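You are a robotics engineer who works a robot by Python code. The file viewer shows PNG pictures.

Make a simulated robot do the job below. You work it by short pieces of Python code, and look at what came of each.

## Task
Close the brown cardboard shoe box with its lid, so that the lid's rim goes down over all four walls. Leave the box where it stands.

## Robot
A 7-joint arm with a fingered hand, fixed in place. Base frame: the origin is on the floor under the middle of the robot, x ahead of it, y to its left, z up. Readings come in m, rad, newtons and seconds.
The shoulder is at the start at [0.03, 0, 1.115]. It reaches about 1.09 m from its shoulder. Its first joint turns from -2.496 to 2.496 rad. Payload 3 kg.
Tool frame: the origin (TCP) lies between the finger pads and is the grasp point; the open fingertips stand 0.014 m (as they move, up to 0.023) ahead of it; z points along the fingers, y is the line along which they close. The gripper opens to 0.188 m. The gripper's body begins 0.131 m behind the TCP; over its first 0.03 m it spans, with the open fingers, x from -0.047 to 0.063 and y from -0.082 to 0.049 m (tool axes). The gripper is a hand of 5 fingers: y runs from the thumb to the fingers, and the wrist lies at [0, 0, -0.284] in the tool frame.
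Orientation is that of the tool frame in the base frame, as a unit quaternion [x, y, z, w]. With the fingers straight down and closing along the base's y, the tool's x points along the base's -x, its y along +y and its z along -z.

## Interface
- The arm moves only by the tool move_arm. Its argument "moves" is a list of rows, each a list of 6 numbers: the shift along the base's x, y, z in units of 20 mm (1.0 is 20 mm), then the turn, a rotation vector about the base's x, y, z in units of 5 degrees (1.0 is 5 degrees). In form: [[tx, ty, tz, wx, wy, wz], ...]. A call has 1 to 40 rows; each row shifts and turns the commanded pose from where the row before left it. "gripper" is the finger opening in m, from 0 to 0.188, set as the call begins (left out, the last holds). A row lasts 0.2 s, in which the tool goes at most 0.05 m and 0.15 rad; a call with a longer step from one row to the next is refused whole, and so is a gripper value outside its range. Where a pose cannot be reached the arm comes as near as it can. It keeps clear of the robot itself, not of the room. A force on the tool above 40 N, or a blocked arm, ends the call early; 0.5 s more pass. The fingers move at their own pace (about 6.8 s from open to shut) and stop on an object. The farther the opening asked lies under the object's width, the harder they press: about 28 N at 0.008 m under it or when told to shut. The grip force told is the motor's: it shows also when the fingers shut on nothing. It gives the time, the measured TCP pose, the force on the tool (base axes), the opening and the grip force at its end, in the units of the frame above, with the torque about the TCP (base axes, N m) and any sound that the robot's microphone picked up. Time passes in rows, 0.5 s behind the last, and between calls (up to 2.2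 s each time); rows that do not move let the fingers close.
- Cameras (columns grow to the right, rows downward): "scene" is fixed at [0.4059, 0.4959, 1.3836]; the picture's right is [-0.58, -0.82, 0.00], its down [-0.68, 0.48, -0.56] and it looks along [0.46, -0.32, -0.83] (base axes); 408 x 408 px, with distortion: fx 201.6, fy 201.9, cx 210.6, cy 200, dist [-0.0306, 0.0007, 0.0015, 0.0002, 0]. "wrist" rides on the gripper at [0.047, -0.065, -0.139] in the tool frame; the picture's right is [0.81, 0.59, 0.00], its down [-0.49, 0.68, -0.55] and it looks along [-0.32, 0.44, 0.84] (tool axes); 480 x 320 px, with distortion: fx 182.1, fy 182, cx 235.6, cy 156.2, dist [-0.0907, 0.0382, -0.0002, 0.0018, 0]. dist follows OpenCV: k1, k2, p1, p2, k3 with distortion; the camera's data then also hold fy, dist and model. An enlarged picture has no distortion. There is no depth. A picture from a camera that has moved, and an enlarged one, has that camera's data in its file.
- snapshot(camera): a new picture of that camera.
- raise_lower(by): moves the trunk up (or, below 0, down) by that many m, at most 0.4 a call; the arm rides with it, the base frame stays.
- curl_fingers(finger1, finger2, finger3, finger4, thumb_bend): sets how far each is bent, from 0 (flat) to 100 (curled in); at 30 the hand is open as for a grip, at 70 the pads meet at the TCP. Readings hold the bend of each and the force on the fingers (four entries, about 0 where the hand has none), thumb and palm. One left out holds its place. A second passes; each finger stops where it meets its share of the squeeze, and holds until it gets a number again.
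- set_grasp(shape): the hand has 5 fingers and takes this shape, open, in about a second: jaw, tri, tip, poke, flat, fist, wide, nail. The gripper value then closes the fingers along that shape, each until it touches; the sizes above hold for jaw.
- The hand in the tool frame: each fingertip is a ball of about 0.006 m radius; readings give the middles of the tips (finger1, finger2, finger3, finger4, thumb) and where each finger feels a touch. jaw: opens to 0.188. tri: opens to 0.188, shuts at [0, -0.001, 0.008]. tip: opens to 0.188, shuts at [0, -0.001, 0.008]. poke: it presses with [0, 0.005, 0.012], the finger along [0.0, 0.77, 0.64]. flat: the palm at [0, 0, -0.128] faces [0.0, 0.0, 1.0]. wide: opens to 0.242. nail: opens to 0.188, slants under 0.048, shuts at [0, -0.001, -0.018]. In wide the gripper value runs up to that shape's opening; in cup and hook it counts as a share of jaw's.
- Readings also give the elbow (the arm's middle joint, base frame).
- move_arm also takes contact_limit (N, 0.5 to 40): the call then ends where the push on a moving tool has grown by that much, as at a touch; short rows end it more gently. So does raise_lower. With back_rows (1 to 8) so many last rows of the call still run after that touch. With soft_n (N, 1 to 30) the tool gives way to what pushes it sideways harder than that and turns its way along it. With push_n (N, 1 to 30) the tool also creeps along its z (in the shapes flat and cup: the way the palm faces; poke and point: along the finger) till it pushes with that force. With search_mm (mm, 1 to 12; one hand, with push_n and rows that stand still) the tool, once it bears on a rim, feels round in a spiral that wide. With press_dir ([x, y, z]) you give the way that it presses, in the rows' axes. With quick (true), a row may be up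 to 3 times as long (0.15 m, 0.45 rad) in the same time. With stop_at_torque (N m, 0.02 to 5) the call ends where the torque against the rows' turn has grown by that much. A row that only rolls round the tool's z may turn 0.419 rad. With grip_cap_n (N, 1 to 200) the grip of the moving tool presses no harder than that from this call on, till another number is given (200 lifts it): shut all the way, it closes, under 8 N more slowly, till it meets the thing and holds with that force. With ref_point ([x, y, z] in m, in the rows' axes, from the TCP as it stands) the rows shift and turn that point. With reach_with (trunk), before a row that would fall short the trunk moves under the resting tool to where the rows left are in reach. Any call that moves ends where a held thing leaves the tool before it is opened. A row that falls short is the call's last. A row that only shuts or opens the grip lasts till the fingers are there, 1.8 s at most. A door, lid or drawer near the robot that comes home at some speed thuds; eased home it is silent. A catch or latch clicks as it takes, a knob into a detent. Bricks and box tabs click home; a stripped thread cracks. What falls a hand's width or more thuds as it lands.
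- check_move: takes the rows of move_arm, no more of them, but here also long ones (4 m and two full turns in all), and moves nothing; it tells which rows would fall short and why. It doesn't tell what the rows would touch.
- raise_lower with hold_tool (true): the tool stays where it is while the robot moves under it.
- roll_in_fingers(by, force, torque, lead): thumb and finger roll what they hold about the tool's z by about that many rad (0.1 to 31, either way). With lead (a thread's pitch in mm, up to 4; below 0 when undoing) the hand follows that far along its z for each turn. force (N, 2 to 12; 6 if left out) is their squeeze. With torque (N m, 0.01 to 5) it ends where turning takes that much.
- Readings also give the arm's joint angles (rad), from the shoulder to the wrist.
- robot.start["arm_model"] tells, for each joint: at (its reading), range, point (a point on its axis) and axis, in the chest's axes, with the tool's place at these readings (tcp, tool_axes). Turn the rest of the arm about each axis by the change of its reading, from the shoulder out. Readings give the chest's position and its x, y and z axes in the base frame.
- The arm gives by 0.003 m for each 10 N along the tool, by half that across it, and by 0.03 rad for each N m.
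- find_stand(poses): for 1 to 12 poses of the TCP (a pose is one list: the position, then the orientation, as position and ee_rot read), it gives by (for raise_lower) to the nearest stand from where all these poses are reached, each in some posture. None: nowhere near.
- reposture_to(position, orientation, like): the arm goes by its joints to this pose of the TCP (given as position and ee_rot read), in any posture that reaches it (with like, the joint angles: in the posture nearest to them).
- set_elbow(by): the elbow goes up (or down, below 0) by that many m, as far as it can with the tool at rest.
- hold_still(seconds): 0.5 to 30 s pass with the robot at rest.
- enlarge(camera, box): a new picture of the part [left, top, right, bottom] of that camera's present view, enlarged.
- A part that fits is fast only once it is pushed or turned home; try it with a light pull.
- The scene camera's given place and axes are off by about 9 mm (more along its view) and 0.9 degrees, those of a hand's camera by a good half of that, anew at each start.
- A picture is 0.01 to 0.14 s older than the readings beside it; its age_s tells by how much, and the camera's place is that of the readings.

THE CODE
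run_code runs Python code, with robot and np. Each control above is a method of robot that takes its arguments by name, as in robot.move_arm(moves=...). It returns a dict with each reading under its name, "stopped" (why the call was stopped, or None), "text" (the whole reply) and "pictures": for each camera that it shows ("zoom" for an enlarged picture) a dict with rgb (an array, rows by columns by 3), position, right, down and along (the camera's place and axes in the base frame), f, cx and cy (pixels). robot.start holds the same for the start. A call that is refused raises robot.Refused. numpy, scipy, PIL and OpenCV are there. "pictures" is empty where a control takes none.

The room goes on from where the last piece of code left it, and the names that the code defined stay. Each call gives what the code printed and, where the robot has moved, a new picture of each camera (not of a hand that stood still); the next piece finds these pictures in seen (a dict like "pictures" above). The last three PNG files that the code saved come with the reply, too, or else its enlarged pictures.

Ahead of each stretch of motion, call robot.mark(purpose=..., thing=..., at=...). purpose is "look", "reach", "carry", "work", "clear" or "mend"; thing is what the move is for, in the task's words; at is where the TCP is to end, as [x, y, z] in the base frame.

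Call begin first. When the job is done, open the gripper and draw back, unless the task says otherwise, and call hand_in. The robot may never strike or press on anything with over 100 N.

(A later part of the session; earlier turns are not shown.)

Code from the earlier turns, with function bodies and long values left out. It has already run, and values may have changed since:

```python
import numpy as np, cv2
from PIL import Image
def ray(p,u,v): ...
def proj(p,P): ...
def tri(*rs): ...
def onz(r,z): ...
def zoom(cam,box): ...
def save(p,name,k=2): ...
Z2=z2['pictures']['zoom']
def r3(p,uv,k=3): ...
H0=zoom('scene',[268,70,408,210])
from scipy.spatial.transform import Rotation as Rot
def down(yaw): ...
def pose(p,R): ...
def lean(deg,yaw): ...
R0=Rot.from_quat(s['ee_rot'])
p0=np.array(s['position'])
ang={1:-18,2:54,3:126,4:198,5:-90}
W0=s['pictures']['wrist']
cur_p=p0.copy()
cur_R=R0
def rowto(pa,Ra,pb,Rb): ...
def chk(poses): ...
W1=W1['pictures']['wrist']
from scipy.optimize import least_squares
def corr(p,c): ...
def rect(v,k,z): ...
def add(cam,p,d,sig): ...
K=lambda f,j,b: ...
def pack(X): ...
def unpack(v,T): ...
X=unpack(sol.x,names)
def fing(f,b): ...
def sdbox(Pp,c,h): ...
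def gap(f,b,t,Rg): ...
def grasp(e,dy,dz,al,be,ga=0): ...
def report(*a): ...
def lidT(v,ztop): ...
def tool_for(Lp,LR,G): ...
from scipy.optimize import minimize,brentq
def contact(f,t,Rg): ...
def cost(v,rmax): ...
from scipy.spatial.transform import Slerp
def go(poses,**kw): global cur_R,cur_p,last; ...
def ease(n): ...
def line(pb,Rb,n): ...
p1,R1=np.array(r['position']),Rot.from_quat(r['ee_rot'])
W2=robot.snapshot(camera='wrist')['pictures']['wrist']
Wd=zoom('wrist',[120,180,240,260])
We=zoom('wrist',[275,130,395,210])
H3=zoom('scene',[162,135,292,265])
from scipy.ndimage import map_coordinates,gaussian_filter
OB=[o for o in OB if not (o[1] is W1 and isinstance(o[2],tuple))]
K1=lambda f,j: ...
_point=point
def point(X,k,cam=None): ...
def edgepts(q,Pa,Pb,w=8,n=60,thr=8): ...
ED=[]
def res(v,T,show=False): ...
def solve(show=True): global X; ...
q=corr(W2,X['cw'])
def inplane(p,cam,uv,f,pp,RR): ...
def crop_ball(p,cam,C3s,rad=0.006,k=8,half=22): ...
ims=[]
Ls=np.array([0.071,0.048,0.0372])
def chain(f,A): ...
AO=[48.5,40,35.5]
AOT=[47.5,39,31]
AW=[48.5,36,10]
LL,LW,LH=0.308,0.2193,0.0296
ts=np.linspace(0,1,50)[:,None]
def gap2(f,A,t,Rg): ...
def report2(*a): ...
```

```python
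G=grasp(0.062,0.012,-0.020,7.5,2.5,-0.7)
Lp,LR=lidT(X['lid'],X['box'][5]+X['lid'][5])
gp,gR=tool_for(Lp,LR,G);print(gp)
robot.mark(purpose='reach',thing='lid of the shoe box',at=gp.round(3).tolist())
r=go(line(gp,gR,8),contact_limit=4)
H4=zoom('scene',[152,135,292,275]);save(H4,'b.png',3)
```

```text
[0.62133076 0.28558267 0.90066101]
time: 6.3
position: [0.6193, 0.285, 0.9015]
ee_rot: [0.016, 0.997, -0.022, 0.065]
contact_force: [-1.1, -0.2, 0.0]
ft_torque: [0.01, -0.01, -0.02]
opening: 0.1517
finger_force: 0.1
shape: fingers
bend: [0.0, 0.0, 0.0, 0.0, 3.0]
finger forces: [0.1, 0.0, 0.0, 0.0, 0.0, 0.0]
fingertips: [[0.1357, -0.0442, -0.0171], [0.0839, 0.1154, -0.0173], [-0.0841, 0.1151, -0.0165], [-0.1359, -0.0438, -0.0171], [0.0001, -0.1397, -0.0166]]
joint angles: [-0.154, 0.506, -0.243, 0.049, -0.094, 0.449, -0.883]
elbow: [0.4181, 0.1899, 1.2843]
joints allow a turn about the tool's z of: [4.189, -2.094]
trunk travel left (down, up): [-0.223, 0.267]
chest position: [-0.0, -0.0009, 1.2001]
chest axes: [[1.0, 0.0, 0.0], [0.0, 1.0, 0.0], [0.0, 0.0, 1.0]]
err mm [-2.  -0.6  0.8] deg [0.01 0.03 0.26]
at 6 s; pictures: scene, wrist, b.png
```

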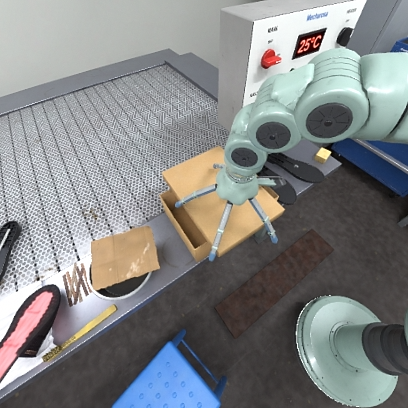

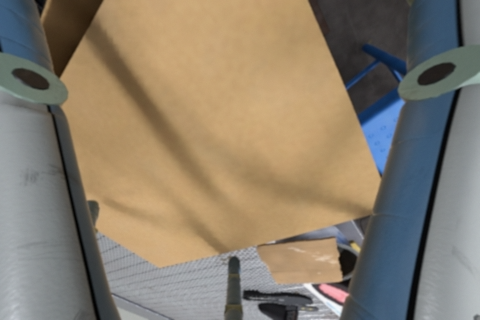

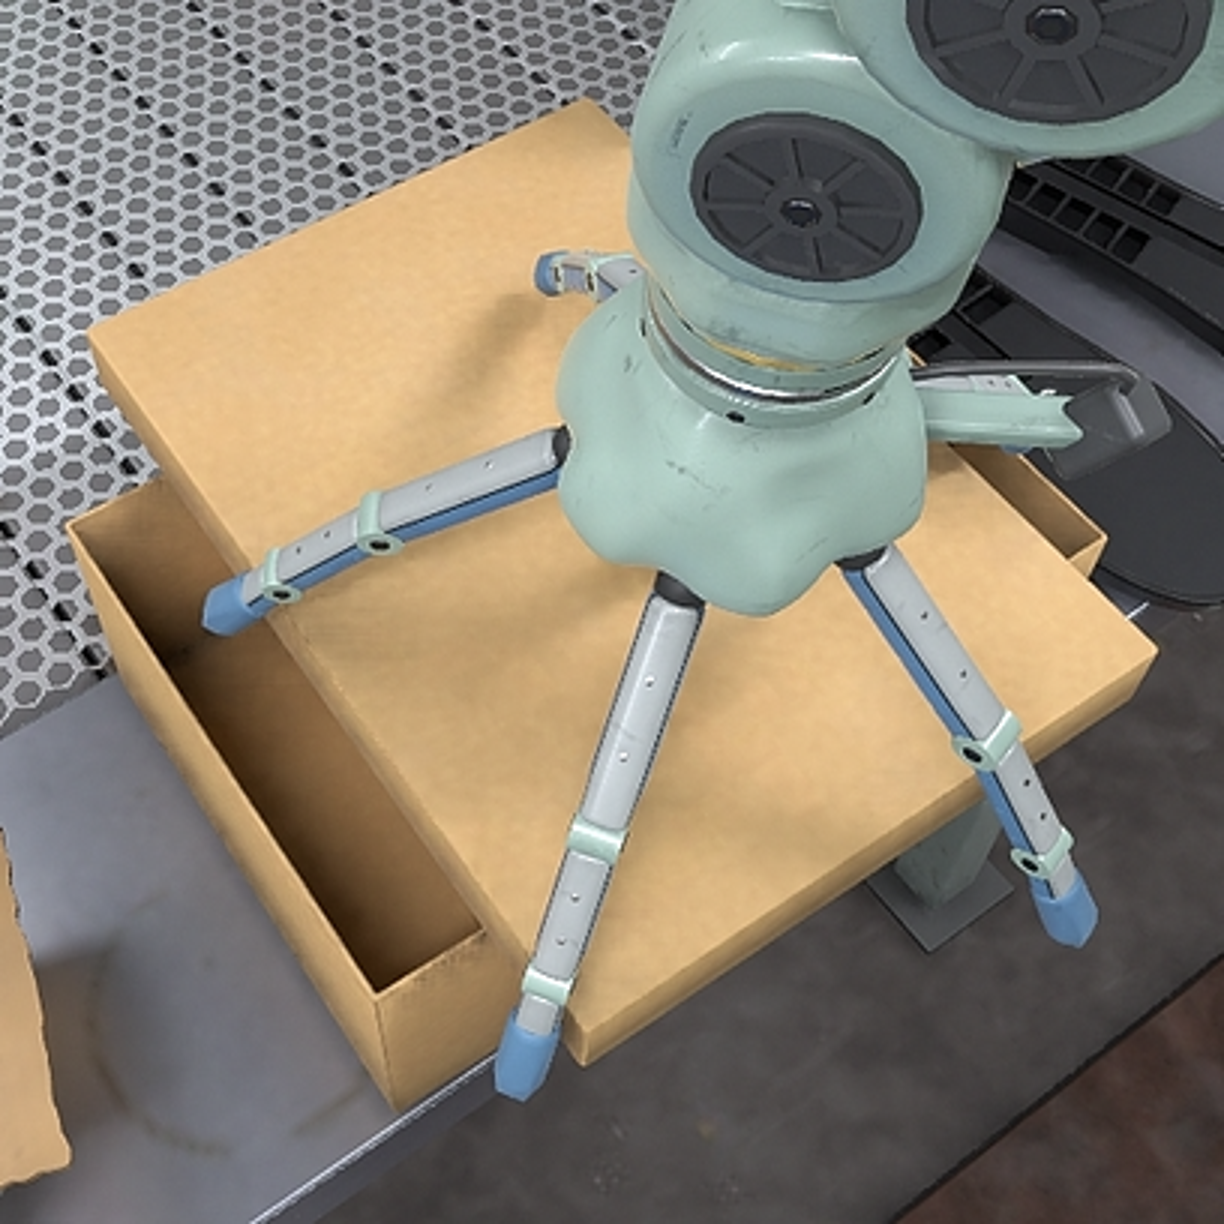

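```python
p2,R2=np.array(r['position']),Rot.from_quat(r['ee_rot'])
W3=robot.snapshot(camera='wrist')['pictures']['wrist']
robot.mark(purpose='reach',thing='lid of the shoe box',at=gp.round(3).tolist())
r=robot.set_grasp(shape='wide');print(r['text'])
H5=zoom('scene',[152,135,292,275]);save(H5,'b.png',3)
```

```text
time: 7.2
position: [0.6194, 0.2852, 0.9018]
ee_rot: [0.016, 0.997, -0.022, 0.066]
contact_force: [-0.2, -0.3, 0.1]
ft_torque: [0.03, 0.02, 0.0]
opening: 0.2416
finger_force: 0.1
shape: wide
bend: [11.0, 9.0, 10.0, 11.0, 0.0]
finger forces: [0.0, 1.8, 0.3, 0.0, 2.0, 0.1]
fingertips: [[0.1225, -0.0402, -0.0102], [0.0767, 0.1057, -0.0116], [-0.076, 0.1049, -0.0104], [-0.1223, -0.0402, -0.01], [-0.0002, -0.1304, -0.0143]]
touch: [-, [0.0719, 0.0942, -0.0326], -, -, [-0.0011, -0.1253, -0.0139]]
joint angles: [-0.152, 0.506, -0.243, 0.049, -0.093, 0.449, -0.883]
elbow: [0.4181, 0.1899, 1.2843]
trunk travel left (down, up): [-0.223, 0.267]
chest position: [-0.0, -0.0009, 1.2001]
chest axes: [[1.0, 0.0, 0.0], [0.0, 1.0, 0.0], [0.0, 0.0, 1.0]]
at 7 s; pictures: scene, wrist, b.png
```

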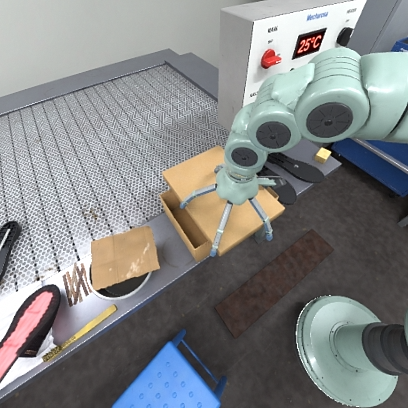

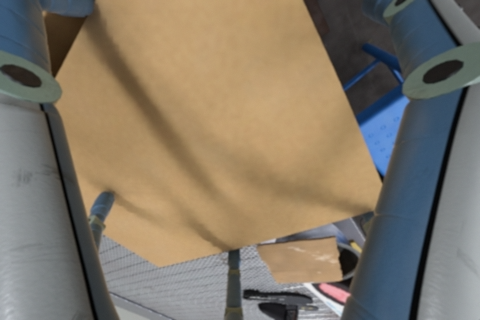

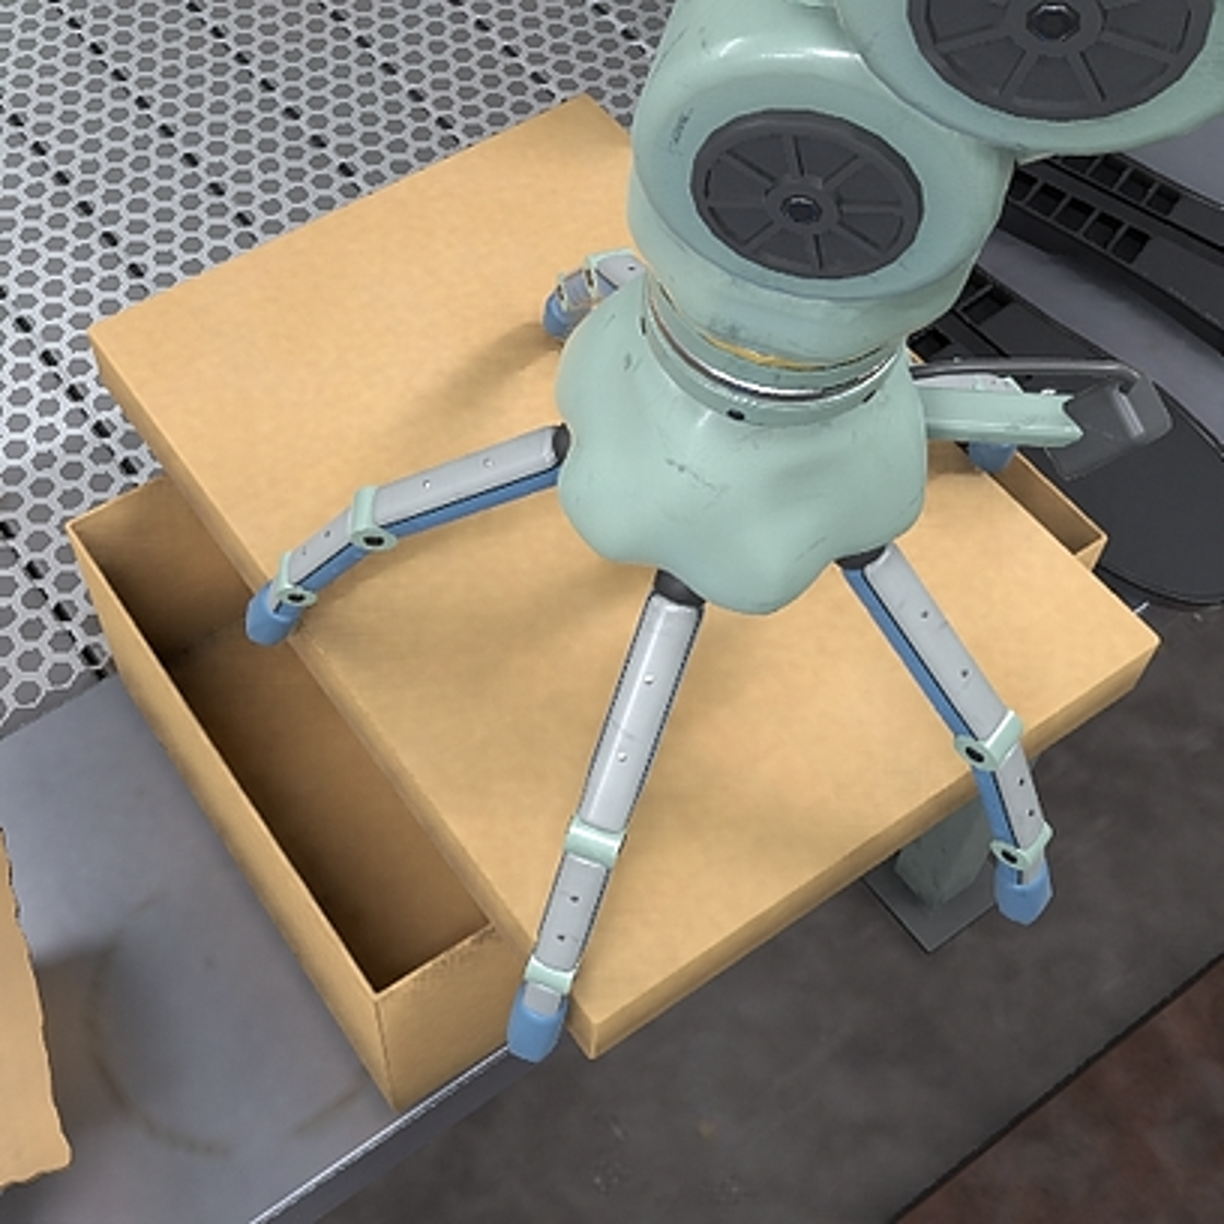

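```python
r=robot.hold_still(seconds=0.5);print(r['text'])
def tips(r):
    pp,RR=np.array(r['position']),Rot.from_quat(r['ee_rot']);print('tips',(pp+RR.apply(np.array(r['fingertips']))).round(4).tolist())
    if r.get('touch') is not None:
        try: print('touch',[None if (t is None or isinstance(t,str)) else (pp+RR.apply(np.array(t,float))).round(4).tolist() for t in r['touch']])
        except Exception as e: print(r['touch'])
tips(r)
T1=zoom('wrist',[20,0,140,80]);save(T1,'a.png',2)
T2=zoom('scene',[235,155,303,223]);save(T2,'b.png',2)
T3=zoom('wrist',[70,170,270,300]);save(T3,'c.png',2)
```

```text
time: 7.8
position: [0.6194, 0.2851, 0.9019]
ee_rot: [0.015, 0.998, -0.021, 0.065]
contact_force: [-0.4, -0.4, 1.0]
mean force: [-0.12, 0.09, 0.64]
ft_torque: [0.08, -0.01, 0.02]
opening: 0.2418
finger_force: 0.0
shape: wide
bend: [11.0, 11.0, 10.0, 11.0, 0.0]
finger forces: [0.0, 4.0, 0.2, 0.0, 4.2, 0.0]
fingertips: [[0.1225, -0.0402, -0.0102], [0.0751, 0.104, -0.0099], [-0.076, 0.1038, -0.0099], [-0.1223, -0.0402, -0.01], [0.0, -0.1293, -0.0137]]
touch: [-, [0.0703, 0.0938, -0.0327], -, -, [-0.0003, -0.1246, -0.0144]]
joint angles: [-0.152, 0.506, -0.243, 0.049, -0.089, 0.449, -0.885]
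elbow: [0.418, 0.189, 1.2861]
trunk travel left (down, up): [-0.223, 0.267]
chest position: [-0.0, -0.0009, 1.2001]
chest axes: [[1.0, 0.0, 0.0], [0.0, 1.0, 0.0], [0.0, 0.0, 1.0]]
tips [[0.4954, 0.2487, 0.8977], [0.5471, 0.3914, 0.8978], [0.6968, 0.3871, 0.9175], [0.738, 0.2421, 0.9293], [0.6134, 0.1566, 0.9206]]
touch [None, [0.5486, 0.3821, 0.9214], None, None, [0.6138, 0.1613, 0.9212]]
at 8 s; pictures: scene, wrist, a.png, b.png, c.png
```

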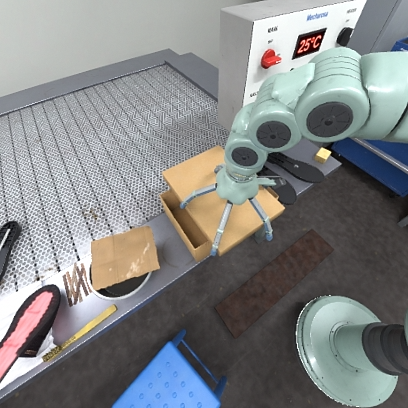

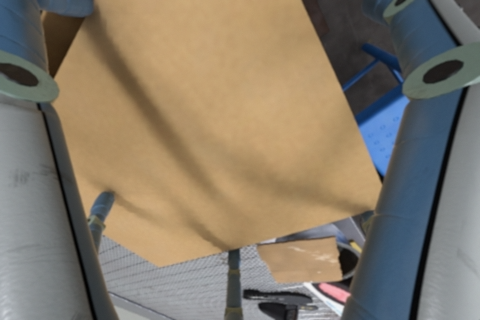

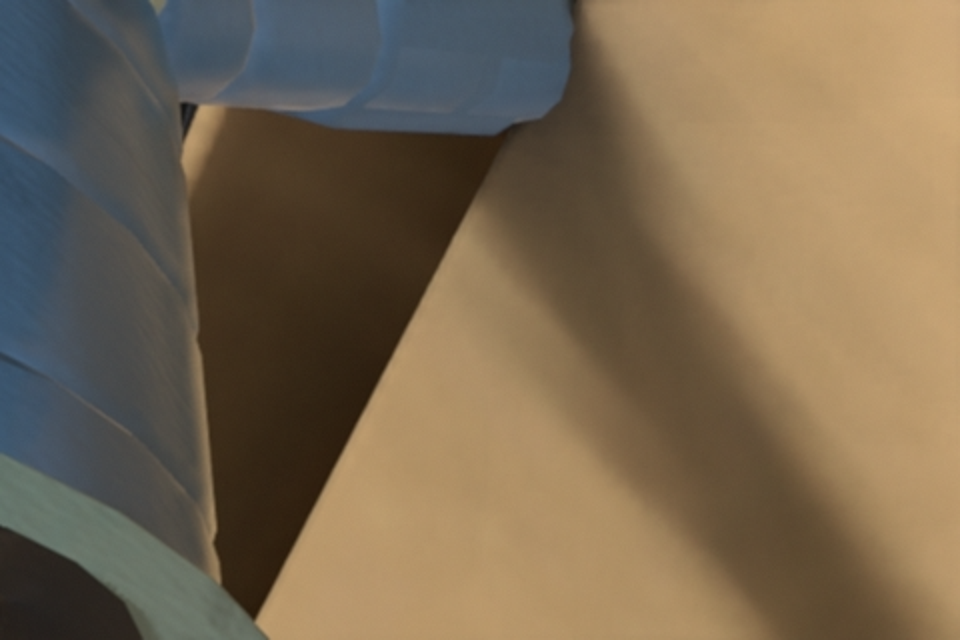

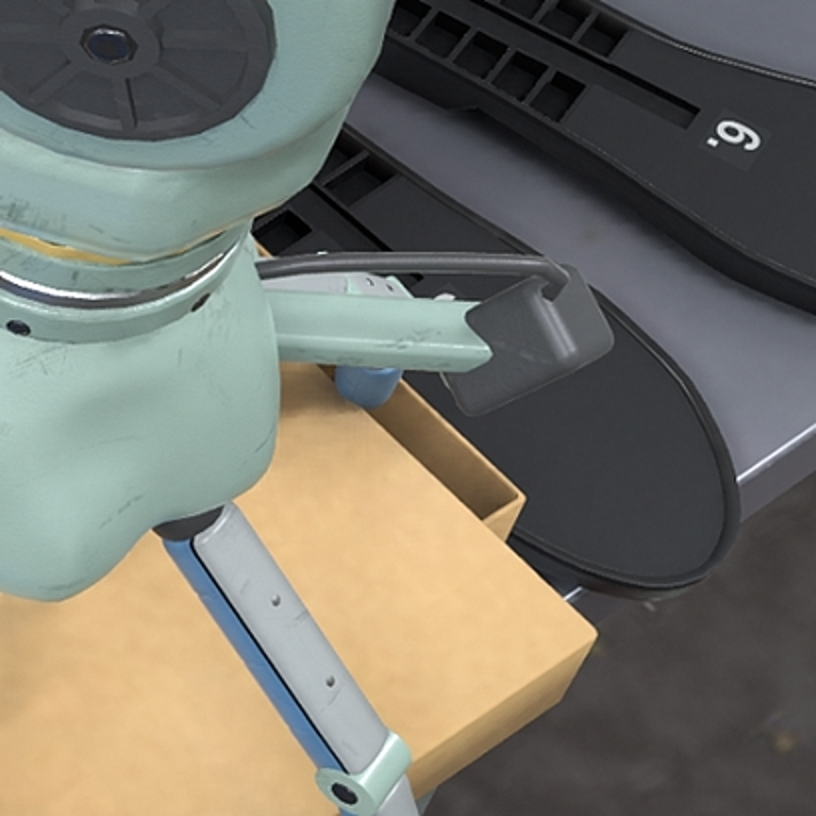

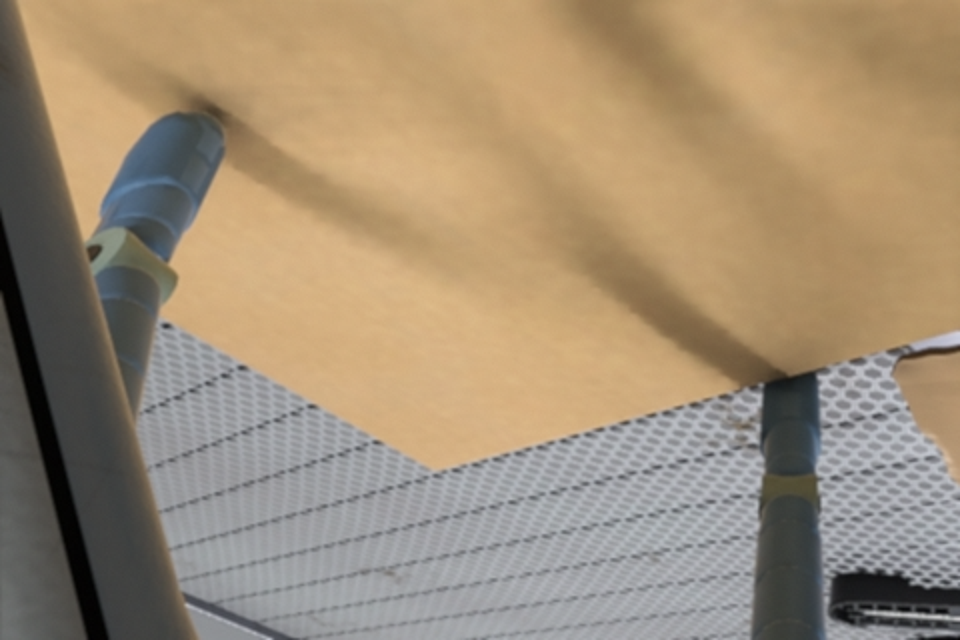

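```python
r=go([(cur_p,cur_R)]*2,gripper=0.238,grip_cap_n=9);tips(r)
H6=zoom('scene',[152,135,292,275]);save(H6,'b.png',3)
```

```text
time: 8.8
position: [0.6197, 0.285, 0.9017]
ee_rot: [0.016, 0.997, -0.023, 0.068]
contact_force: [-0.5, 0.5, 1.5]
mean force: [-0.28, 0.51, 2.16]
ft_torque: [0.01, 0.08, -0.01]
opening: 0.2375
finger_force: 2.1
shape: wide
bend: [16.0, 11.0, 12.0, 13.0, 0.0]
finger forces: [0.0, 3.5, 1.4, 0.0, 5.0, 0.1]
fingertips: [[0.1144, -0.0371, -0.0051], [0.0753, 0.1031, -0.0094], [-0.0752, 0.1029, -0.0091], [-0.1192, -0.0393, -0.0081], [-0.0001, -0.1299, -0.0141]]
touch: [-, [0.0712, 0.0923, -0.0325], [-0.0742, 0.0964, -0.0134], -, [0.0006, -0.1261, -0.0126]]
joint angles: [-0.154, 0.506, -0.244, 0.049, -0.094, 0.449, -0.883]
elbow: [0.419, 0.19, 1.2861]
joints allow a turn about the tool's z of: [4.189, -2.094]
trunk travel left (down, up): [-0.223, 0.267]
chest position: [-0.0001, -0.0009, 1.2]
chest axes: [[1.0, 0.0, 0.0001], [0.0, 1.0, 0.0], [-0.0001, 0.0, 1.0]]
err mm [-1.6 -0.6  1. ] deg [-0.12 -0.31  0.26]
tips [[0.5044, 0.2515, 0.8928], [0.5475, 0.3906, 0.8962], [0.6965, 0.386, 0.9165], [0.7353, 0.2427, 0.9277], [0.6133, 0.156, 0.9213]]
touch [None, [0.548, 0.3808, 0.9201], [0.6947, 0.3798, 0.9209], None, [0.613, 0.1597, 0.9196]]
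at 9 s; pictures: scene, wrist, b.png
```

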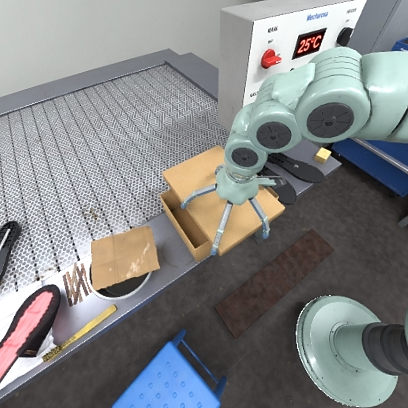

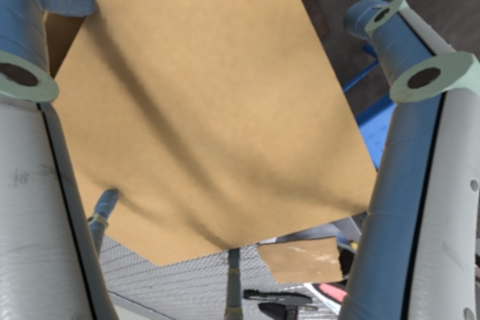

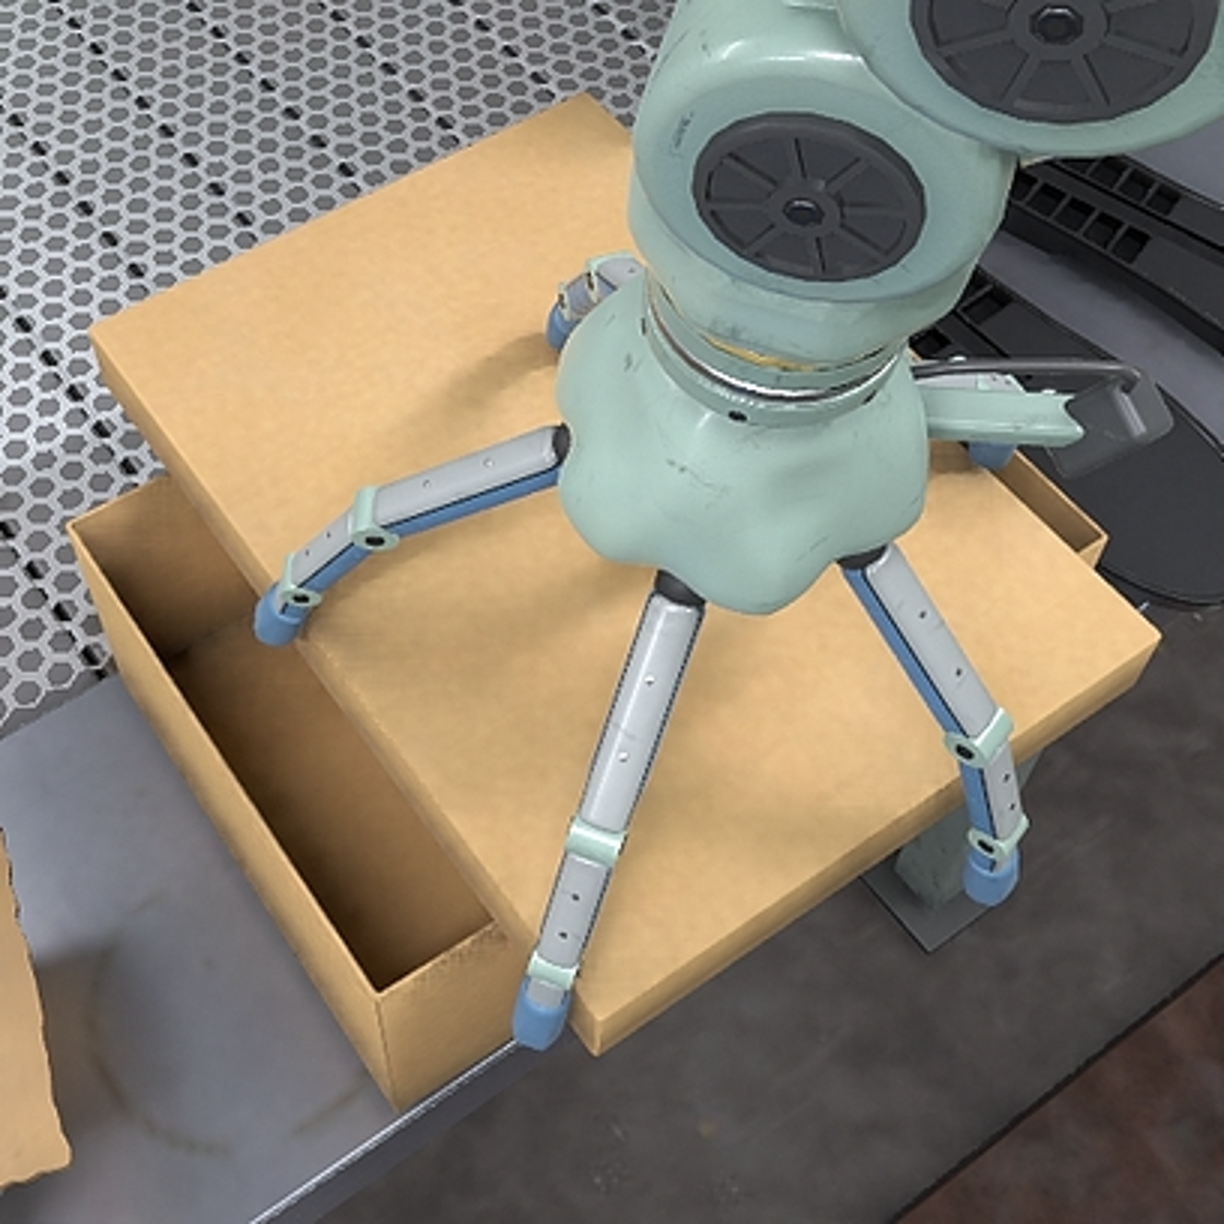

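```python
Bp,BR=lidT(X['box'],X['box'][5]+0.002);BR=Rot.from_euler('z',90,degrees=True)*BR
fp,fR=tool_for(Bp,BR,G)
robot.mark(purpose='carry',thing='lid of the shoe box',at=fp.round(3).tolist())
r=go(line(cur_p+[0,0,0.02],cur_R,5));tips(r)
H7=zoom('scene',[152,135,292,275]);save(H7,'b.png',3)
```

```text
time: 10.2
position: [0.6209, 0.2859, 0.9216]
ee_rot: [0.016, 0.997, -0.02, 0.066]
contact_force: [-0.8, 0.0, 0.0]
ft_torque: [-0.01, 0.03, -0.01]
opening: 0.2355
finger_force: 0.1
shape: wide
bend: [14.0, 13.0, 13.0, 13.0, 0.0]
finger forces: [0.0, 0.1, 0.0, 0.0, 0.0, 0.0]
fingertips: [[0.1179, -0.0384, -0.0076], [0.0737, 0.1005, -0.0084], [-0.0725, 0.101, -0.0072], [-0.1192, -0.0393, -0.0081], [0.0005, -0.1243, -0.0095]]
joint angles: [-0.15, 0.496, -0.244, 0.044, -0.077, 0.463, -0.89]
elbow: [0.4212, 0.1891, 1.2978]
joints allow a turn about the tool's z of: [4.189, -2.094]
trunk travel left (down, up): [-0.223, 0.267]
chest position: [0.0002, -0.0009, 1.2001]
chest axes: [[1.0, 0.0, -0.0001], [0.0, 1.0, 0.0], [0.0001, 0.0, 1.0]]
stopped in row 5: the held thing left the tool; the commanded pose is now the measured one
err mm [-0.4  0.3  0.9] deg [ 0.23 -0.09  0.27]
tips [[0.5018, 0.2513, 0.915], [0.5503, 0.3888, 0.9164], [0.6953, 0.3849, 0.9345], [0.7366, 0.2435, 0.9469], [0.6149, 0.1622, 0.9356]]
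at 10 s; pictures: scene, wrist, b.png
```

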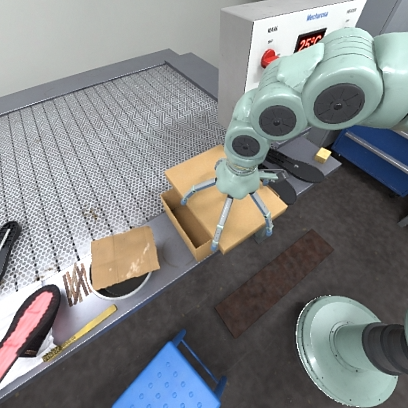

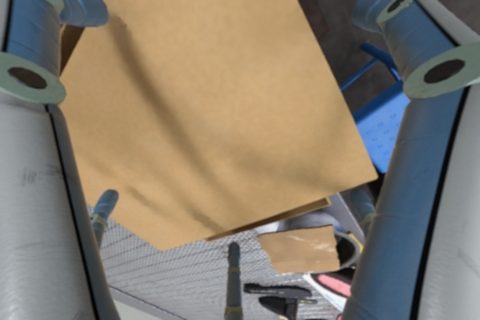

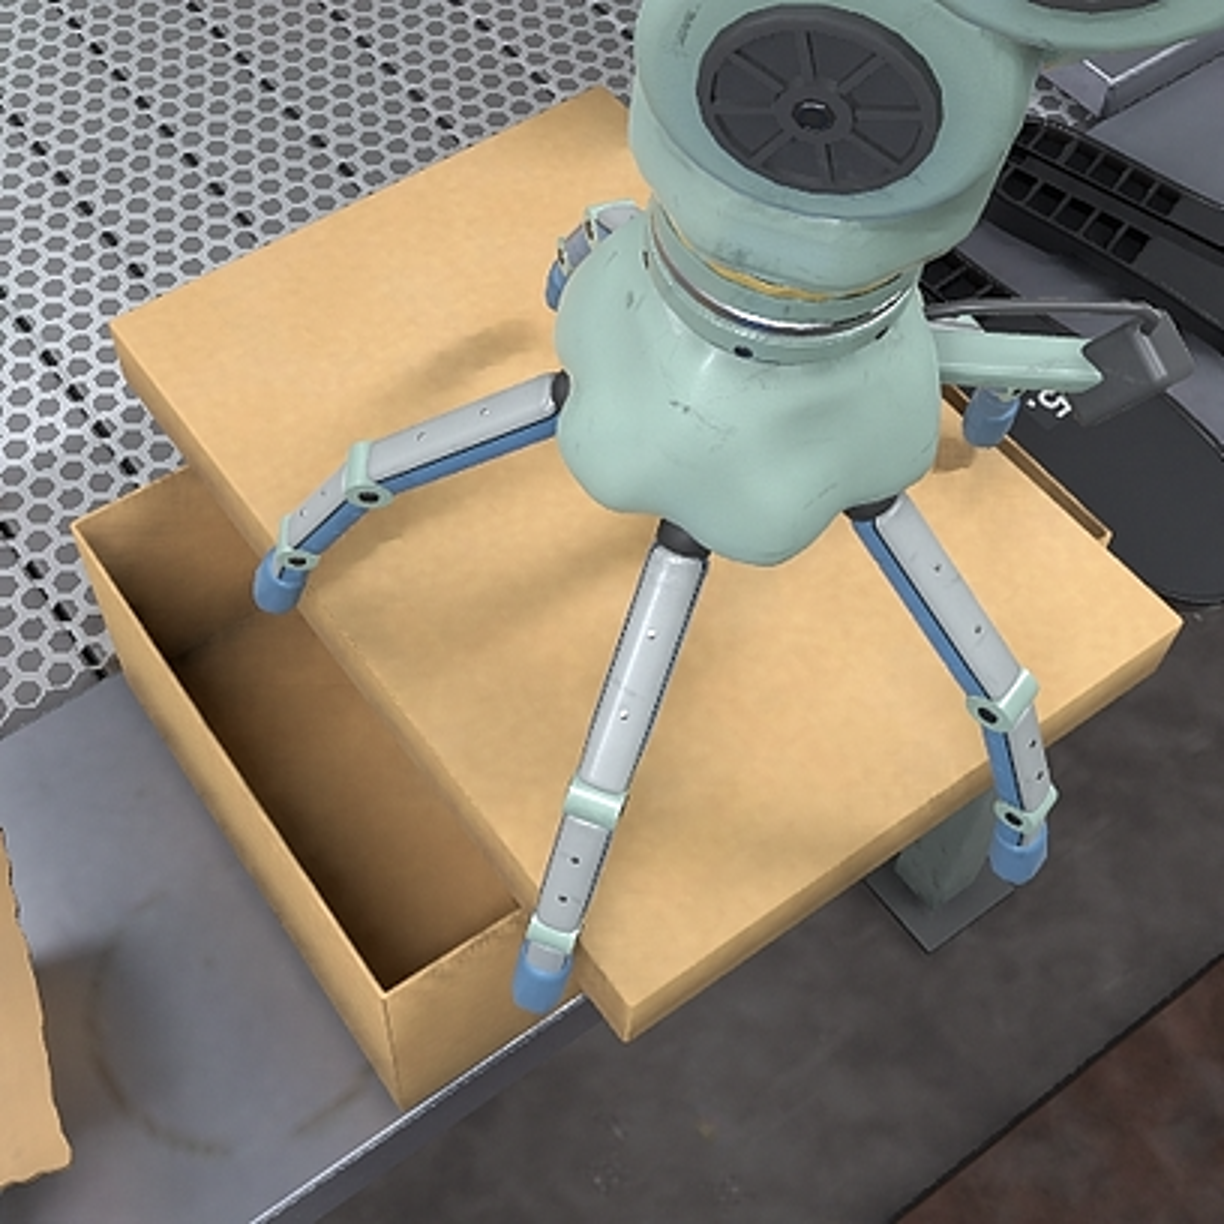

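```python
p3,R3=np.array(r['position']),Rot.from_quat(r['ee_rot'])
def pin(p,cam,uv,f,pp,RR,h):
    a=np.radians(ang[f]);er=RR.apply([np.cos(a),np.sin(a),0]);n=RR.apply([-np.sin(a),np.cos(a),0]);ez=RR.apply([0,0,1])
    o,d=r3(corr(p,X[cam]),uv);c=pp+n*h*np.sign((o-pp)@n);Y=o+d*((c-o)@n)/(d@n);return np.array([(Y-pp)@er,(Y-pp)@ez]).round(4)
print('f1',pin(H7,'cs',(988,715),1,p3,R3,.0069),pin(H7,'cs',(1013,818),1,p3,R3,.0063),'f3',pin(H7,'cs',(369,496),3,p3,R3,.0069),pin(H7,'cs',(297,561),3,p3,R3,.0063))
W4=robot.snapshot(camera='wrist')['pictures']['wrist'];save(W4,'a.png',3)
def fit2d(which,obs):
    def f(v):
        Y=dict(X);Y[which]=np.concatenate([v,X[which][3:]])
        return np.concatenate([proj(corr(p,X[cam]),point(Y,k))-((np.array(uv)+.5)/3-.5) for cam,p,k,uv in obs])
    o=least_squares(f,X[which][:3],x_scale=.01);print(which,o.x.round(4),o.fun.round(1));return o.x
fit2d('box',[('cs',H4,'b',(64,524)),('cs',H4,'c',(376,1000)),('cs',H4,'d',(1109,536))])
bx=fit2d('box',[('cs',H7,'b',(70,524)),('cs',H7,'c',(385,997)),('cs',H7,'d',(1113,533))])
fit2d('lid',[('cs',H4,'A',(583,96)),('cs',H4,'B',(86,329)),('cs',H4,'C',(583,1029)),('cs',H4,'D',(1159,650))])
ld=fit2d('lid',[('cs',H7,'A',(598,85)),('cs',H7,'B',(107,319)),('cs',H7,'C',(629,1004)),('cs',H7,'D',(1185,620))])
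```

```text
f1 [ 0.0926 -0.0865] [ 0.1144 -0.0443] f3 [ 0.092  -0.0864] [ 0.1143 -0.0437]
box [ 0.6835  0.2719 -0.0241] [ 0.5  0.1  0.1 -0.1 -0.6  0.2]
box [ 0.6831  0.2698 -0.0205] [ 0.3 -0.1  0.   0.2 -0.3 -0. ]
lid [ 0.6841  0.2723 -0.0254] [ 1.4  0.2 -0.7  0.1  0.3  0.4 -0.9 -0.6]
lid [ 0.6848  0.2607 -0.0062] [ 0.8 -0.4  0.1  0.7  0.2  0.1 -1.  -0.3]
at 10 s; pictures: a.png
```

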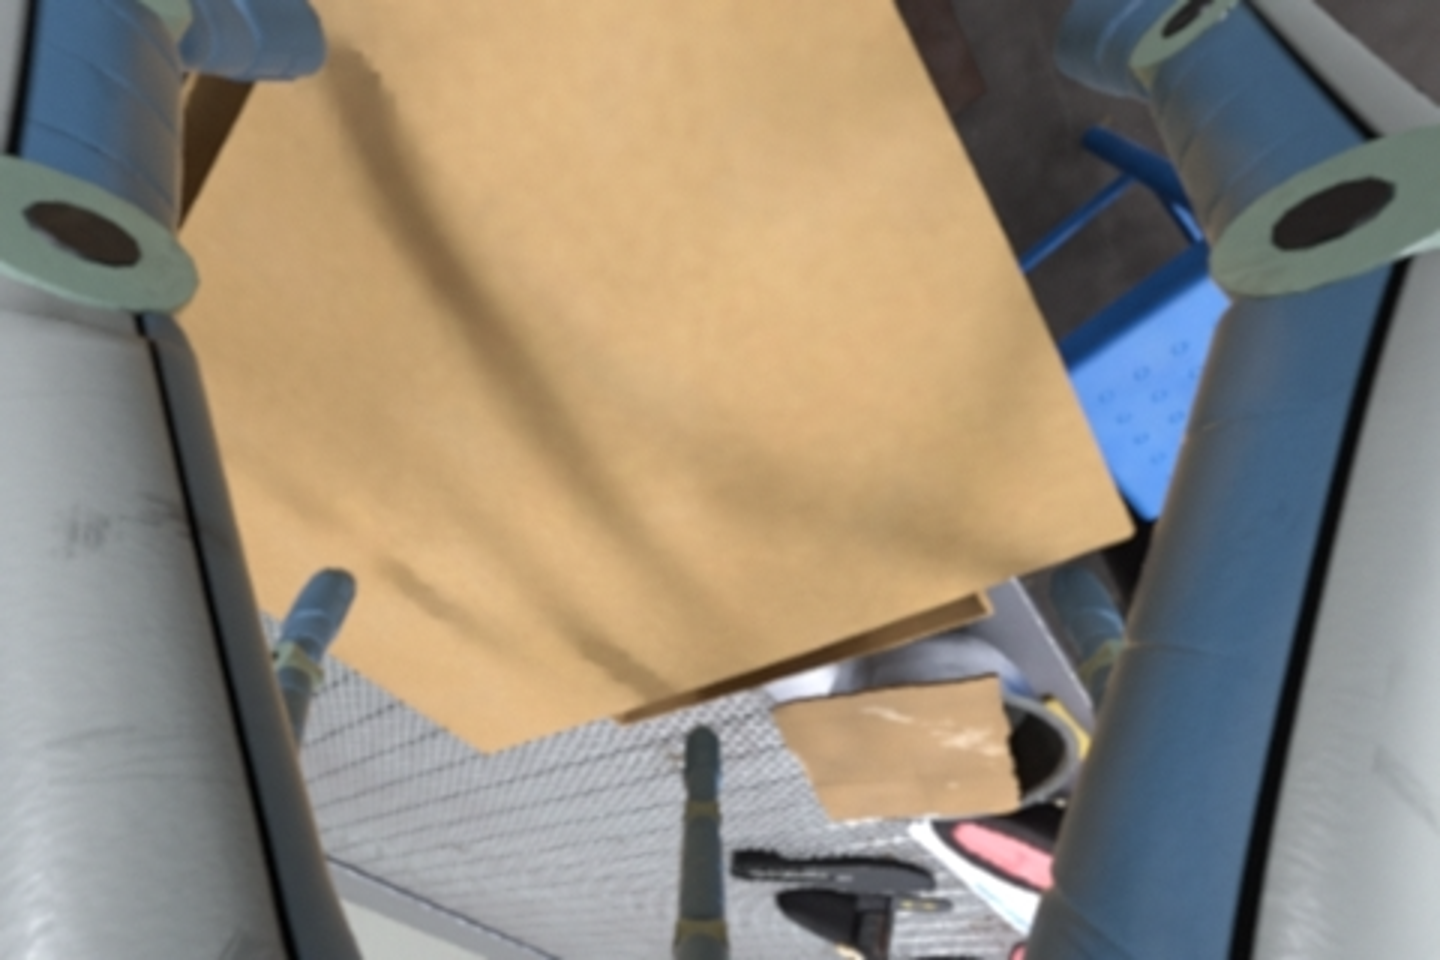

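```python
X['box']=np.concatenate([bx-[0.0005,0,0.0008],X['box'][3:]]);X['lid']=np.concatenate([ld-[0.001,0.0002,-0.001],X['lid'][3:]])
q=corr(W4,X['cw']);print([(k,(proj(q,point(X,k))*3+1).round(0)) for k in ('B','C','b','c')])
AW=[50.8,29.2,17.3];AWT=[52.5,29.5,15]
print(chain(5,AW)[-1],chain(5,AWT)[-1])
def report2(*a):
    t,Rg=grasp(*a);w=t-0.32*Rg.apply([0,0,1]);Cc=np.array([X['box'][0]-0.03,X['box'][1],0]);y0=X['box'][2]
    print(a,'radius',[round(float(np.linalg.norm((Cc+Rot.from_euler('z',y0+q).apply(w))[:2])),3) for q in (0,np.pi/2)])
    for f in (5,2,3,1,4):
        g0=gap2(f,AOT if f==5 else AO,t,Rg);A=np.array(AWT if f==5 else AW);g=gap2(f,A,t,Rg)
        dd=brentq(lambda d:gap2(f,A+d,t,Rg)[0]+0.0008,0,8) if g[0]<-0.0008 else 0
        gl=gap2(f,A+dd,t,Rg)
        print('  f',f,'open gap %.4f'%g0[0],g0[2].round(3),'wide gap %.4f'%g[0],'loaded tip',gl[2].round(4),'cp',gl[1].round(3))
report2(0.0637,0.0145,-0.0189,7.5,2.5,-1.0)
report2(0.048,0.0145,-0.0262,10.5,1.7,-2)
report2(0.048,0.0145,-0.0255,10,1.7,-2)
```

```text
[('B', array([488., 753.])), ('C', array([1137.,  531.])), ('b', array([624., 727.])), ('c', array([995., 612.]))]
[ 7.86839657e-18 -1.28500668e-01 -1.02085581e-02] [ 7.87401885e-18 -1.28592487e-01 -1.15684244e-02]
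(0.0637, 0.0145, -0.0189, 7.5, 2.5, -1.0) radius [0.625, 0.643]
  f 5 open gap 0.0083 [-0.069 -0.125  0.002] wide gap -0.0030 loaded tip [-0.068  -0.1153 -0.0006] cp [-0.068 -0.11   0.   ]
  f 2 open gap 0.0077 [-0.148  0.133 -0.017] wide gap -0.0006 loaded tip [-0.1378  0.1199 -0.023 ] cp [-0.137  0.11   0.   ]
  f 3 open gap 0.0154 [0.021 0.131 0.006] wide gap 0.0012 loaded tip [ 0.0119  0.1177 -0.0032] cp [0.01 0.11 0.  ]
  f 1 open gap 0.0296 [-0.203 -0.027 -0.017] wide gap 0.0229 loaded tip [-0.187  -0.0229 -0.0232] cp [-0.154 -0.019  0.   ]
  f 4 open gap 0.0132 [ 0.069 -0.031  0.019] wide gap 0.0029 loaded tip [ 0.0553 -0.0265  0.0089] cp [ 0.055 -0.027  0.   ]
(0.048, 0.0145, -0.0262, 10.5, 1.7, -2) radius [0.622, 0.648]
  f 5 open gap 0.0031 [-0.056 -0.126 -0.008] wide gap -0.0056 loaded tip [-0.0557 -0.118  -0.0083] cp [-0.057 -0.11   0.   ]
  f 2 open gap 0.0036 [-0.131  0.135 -0.026] wide gap -0.0019 loaded tip [-0.1212  0.1223 -0.0315] cp [-0.121  0.11   0.   ]
  f 3 open gap 0.0133 [0.037 0.129 0.005] wide gap -0.0006 loaded tip [ 0.0282  0.1162 -0.0047] cp [0.026 0.11  0.   ]
  f 1 open gap 0.0109 [-0.188 -0.025 -0.032] wide gap 0.0060 loaded tip [-0.1714 -0.0209 -0.0376] cp [-0.154 -0.016  0.   ]
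  f 4 open gap 0.0121 [ 0.082 -0.034  0.018] wide gap 0.0011 loaded tip [ 0.0688 -0.0288  0.0071] cp [ 0.069 -0.029  0.   ]
(0.048, 0.0145, -0.0255, 10, 1.7, -2) radius [0.624, 0.648]
  f 5 open gap 0.0035 [-0.056 -0.126 -0.007] wide gap -0.0054 loaded tip [-0.0555 -0.1178 -0.0078] cp [-0.057 -0.11   0.   ]
  f 2 open gap 0.0045 [-0.131  0.135 -0.025] wide gap -0.0016 loaded tip [-0.121   0.122  -0.0304] cp [-0.121  0.11   0.   ]
  f 3 open gap 0.0133 [0.037 0.129 0.005] wide gap -0.0006 loaded tip [ 0.0284  0.1162 -0.0047] cp [0.026 0.11  0.   ]
  f 1 open gap 0.0115 [-0.188 -0.025 -0.03 ] wide gap 0.0063 loaded tip [-0.1715 -0.0209 -0.0359] cp [-0.154 -0.016  0.   ]
  f 4 open gap 0.0117 [ 0.083 -0.034  0.018] wide gap 0.0008 loaded tip [ 0.069  -0.0288  0.0068] cp [ 0.069 -0.029  0.   ]
at 10 s; pictures: none, as the robot has not moved
```

```python
G=grasp(0.0475,0.0145,-0.0275,10.5,1.7,-2.2)
Lp,LR=lidT(X['lid'],X['box'][5]+X['lid'][5])
gp,gR=tool_for(Lp,LR,G);print(gp)
robot.mark(purpose='mend',thing='lid of the shoe box',at=gp.round(3).tolist())
r=robot.curl_fingers(finger1=0,finger2=0,finger3=0,finger4=0,thumb_bend=0)
sl=Slerp([0,1],Rot.concatenate([cur_R,gR]));d=gp-cur_p
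path=[(cur_p+d*np.array([1-(1-t)**2,1-(1-t)**2,t**1.5]),sl(1-(1-t)**2)) for t in ease(8)]
r=go(path,contact_limit=4);tips(r)
H8=zoom('scene',[152,135,292,275]);save(H8,'b.png',3)
```

```text
[0.63633202 0.27522895 0.89316101]
time: 13.7
position: [0.6363, 0.2764, 0.8935]
ee_rot: [0.022, 0.995, -0.015, 0.092]
contact_force: [0.3, 0.9, 0.5]
ft_torque: [0.04, 0.01, -0.03]
opening: 0.1515
finger_force: 0.3
shape: fingers
bend: [0.0, 8.0, 0.0, 0.0, 0.0]
finger forces: [0.0, 0.5, 0.0, 0.1, 0.0, 0.1]
fingertips: [[0.1358, -0.0448, -0.0174], [0.0784, 0.1072, -0.0106], [-0.084, 0.1165, -0.0168], [-0.1359, -0.0442, -0.0172], [0.0003, -0.1404, -0.0179]]
touch: [-, [0.0704, 0.0899, -0.0423], -, -, -]
joint angles: [-0.134, 0.496, -0.244, 0.075, -0.101, 0.405, -0.873]
elbow: [0.4177, 0.1824, 1.2841]
joints allow a turn about the tool's z of: [4.189, -2.094]
trunk travel left (down, up): [-0.223, 0.267]
chest position: [-0.0, -0.0008, 1.2001]
chest axes: [[1.0, 0.0, 0.0], [0.0, 1.0, 0.0], [0.0, 0.0, 1.0]]
err mm [-0.   1.2  0.3] deg [-0.19 -0.03 -0.05]
tips [[0.4977, 0.2378, 0.8868], [0.5624, 0.387, 0.8867], [0.7212, 0.3899, 0.9224], [0.7646, 0.2273, 0.9365], [0.6262, 0.1368, 0.9147]]
touch [None, [0.5636, 0.3705, 0.9198], None, None, None]
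at 14 s; pictures: scene, wrist, b.png
```

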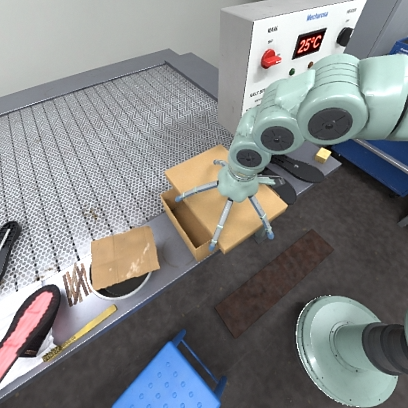

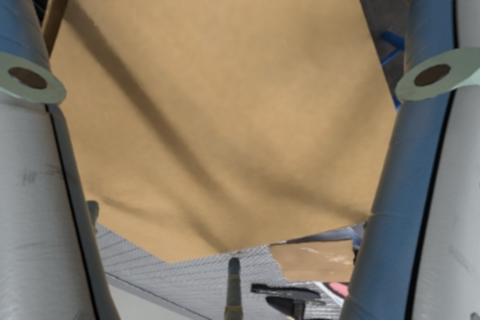

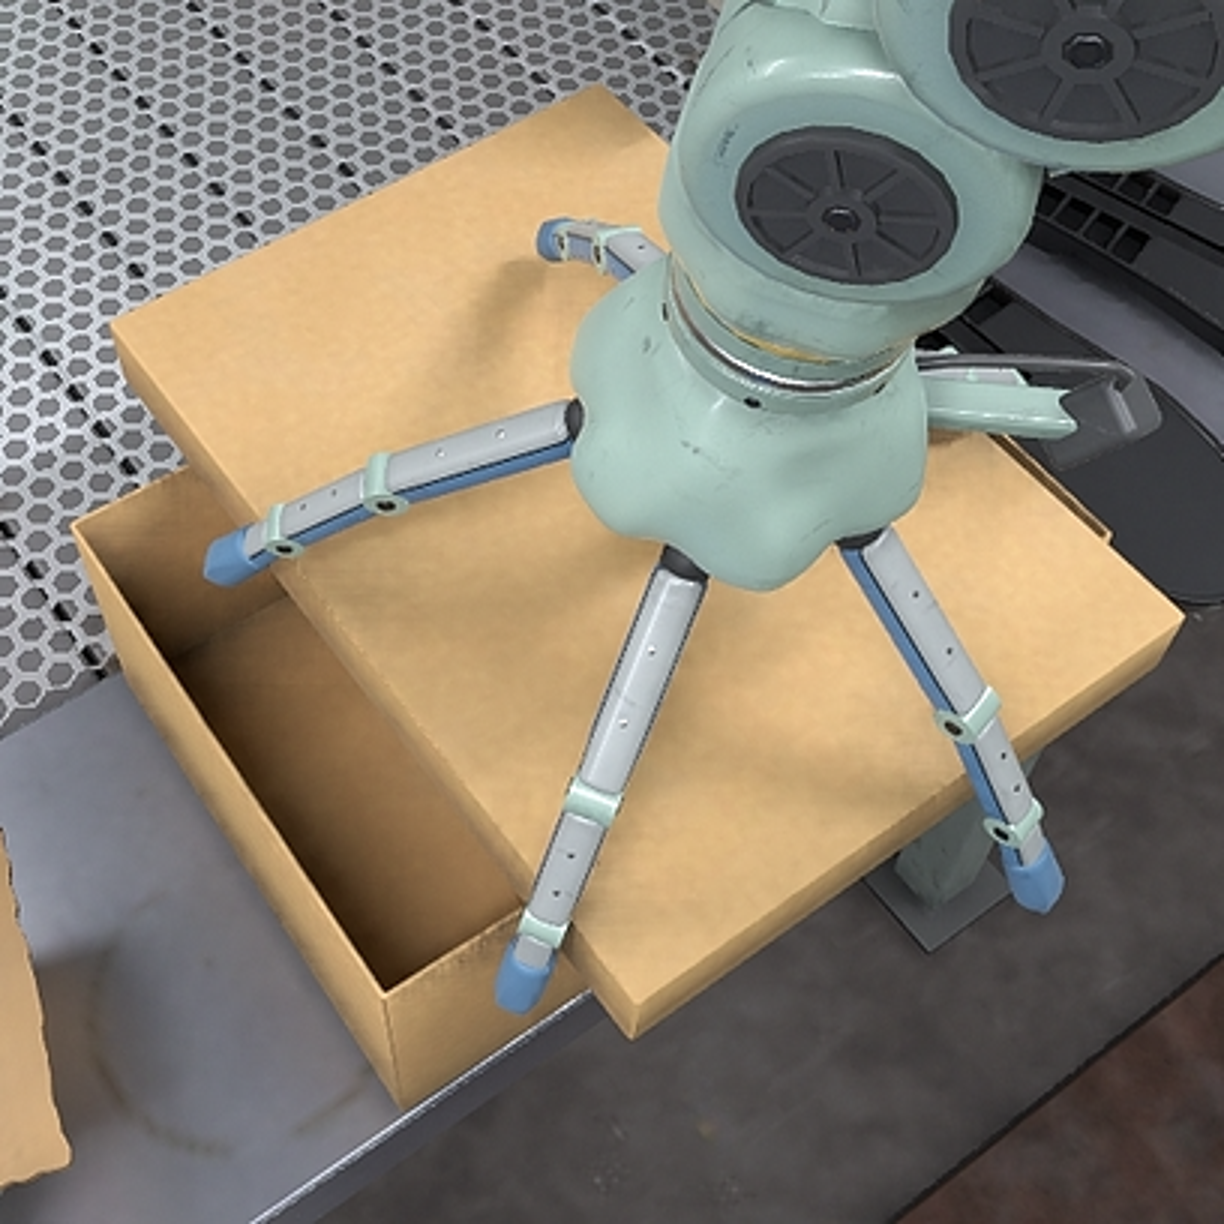

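```python
r=robot.set_grasp(shape='wide');print(r['text']);tips(r)
H9=zoom('scene',[152,135,292,275]);save(H9,'b.png',3)
```

```text
time: 14.7
position: [0.6365, 0.276, 0.8938]
ee_rot: [0.02, 0.995, -0.013, 0.093]
contact_force: [-0.6, -0.4, 0.6]
ft_torque: [0.16, 0.0, 0.01]
opening: 0.2418
finger_force: 0.1
shape: wide
bend: [11.0, 12.0, 10.0, 11.0, 0.0]
finger forces: [0.0, 3.9, 3.1, 0.2, 7.4, 0.1]
fingertips: [[0.1206, -0.04, -0.009], [0.0759, 0.1029, -0.0096], [-0.0766, 0.1045, -0.0101], [-0.1223, -0.0401, -0.01], [0.0002, -0.1304, -0.015]]
touch: [-, [0.0687, 0.0911, -0.0424], [-0.075, 0.0994, -0.015], -, [-0.0008, -0.1263, -0.0244]]
joint angles: [-0.133, 0.496, -0.246, 0.077, -0.098, 0.403, -0.874]
elbow: [0.4216, 0.1802, 1.2865]
trunk travel left (down, up): [-0.223, 0.267]
chest position: [-0.0001, -0.001, 1.2001]
chest axes: [[1.0, 0.0, 0.0001], [0.0, 1.0, 0.0], [-0.0001, 0.0, 1.0]]
tips [[0.5147, 0.2408, 0.8811], [0.5645, 0.3819, 0.8869], [0.7143, 0.3778, 0.9156], [0.753, 0.2317, 0.9272], [0.628, 0.1462, 0.9114]]
touch [None, [0.5651, 0.3708, 0.9207], [0.7116, 0.3729, 0.9203], None, [0.6274, 0.1505, 0.9207]]
at 15 s; pictures: scene, wrist, b.png
```

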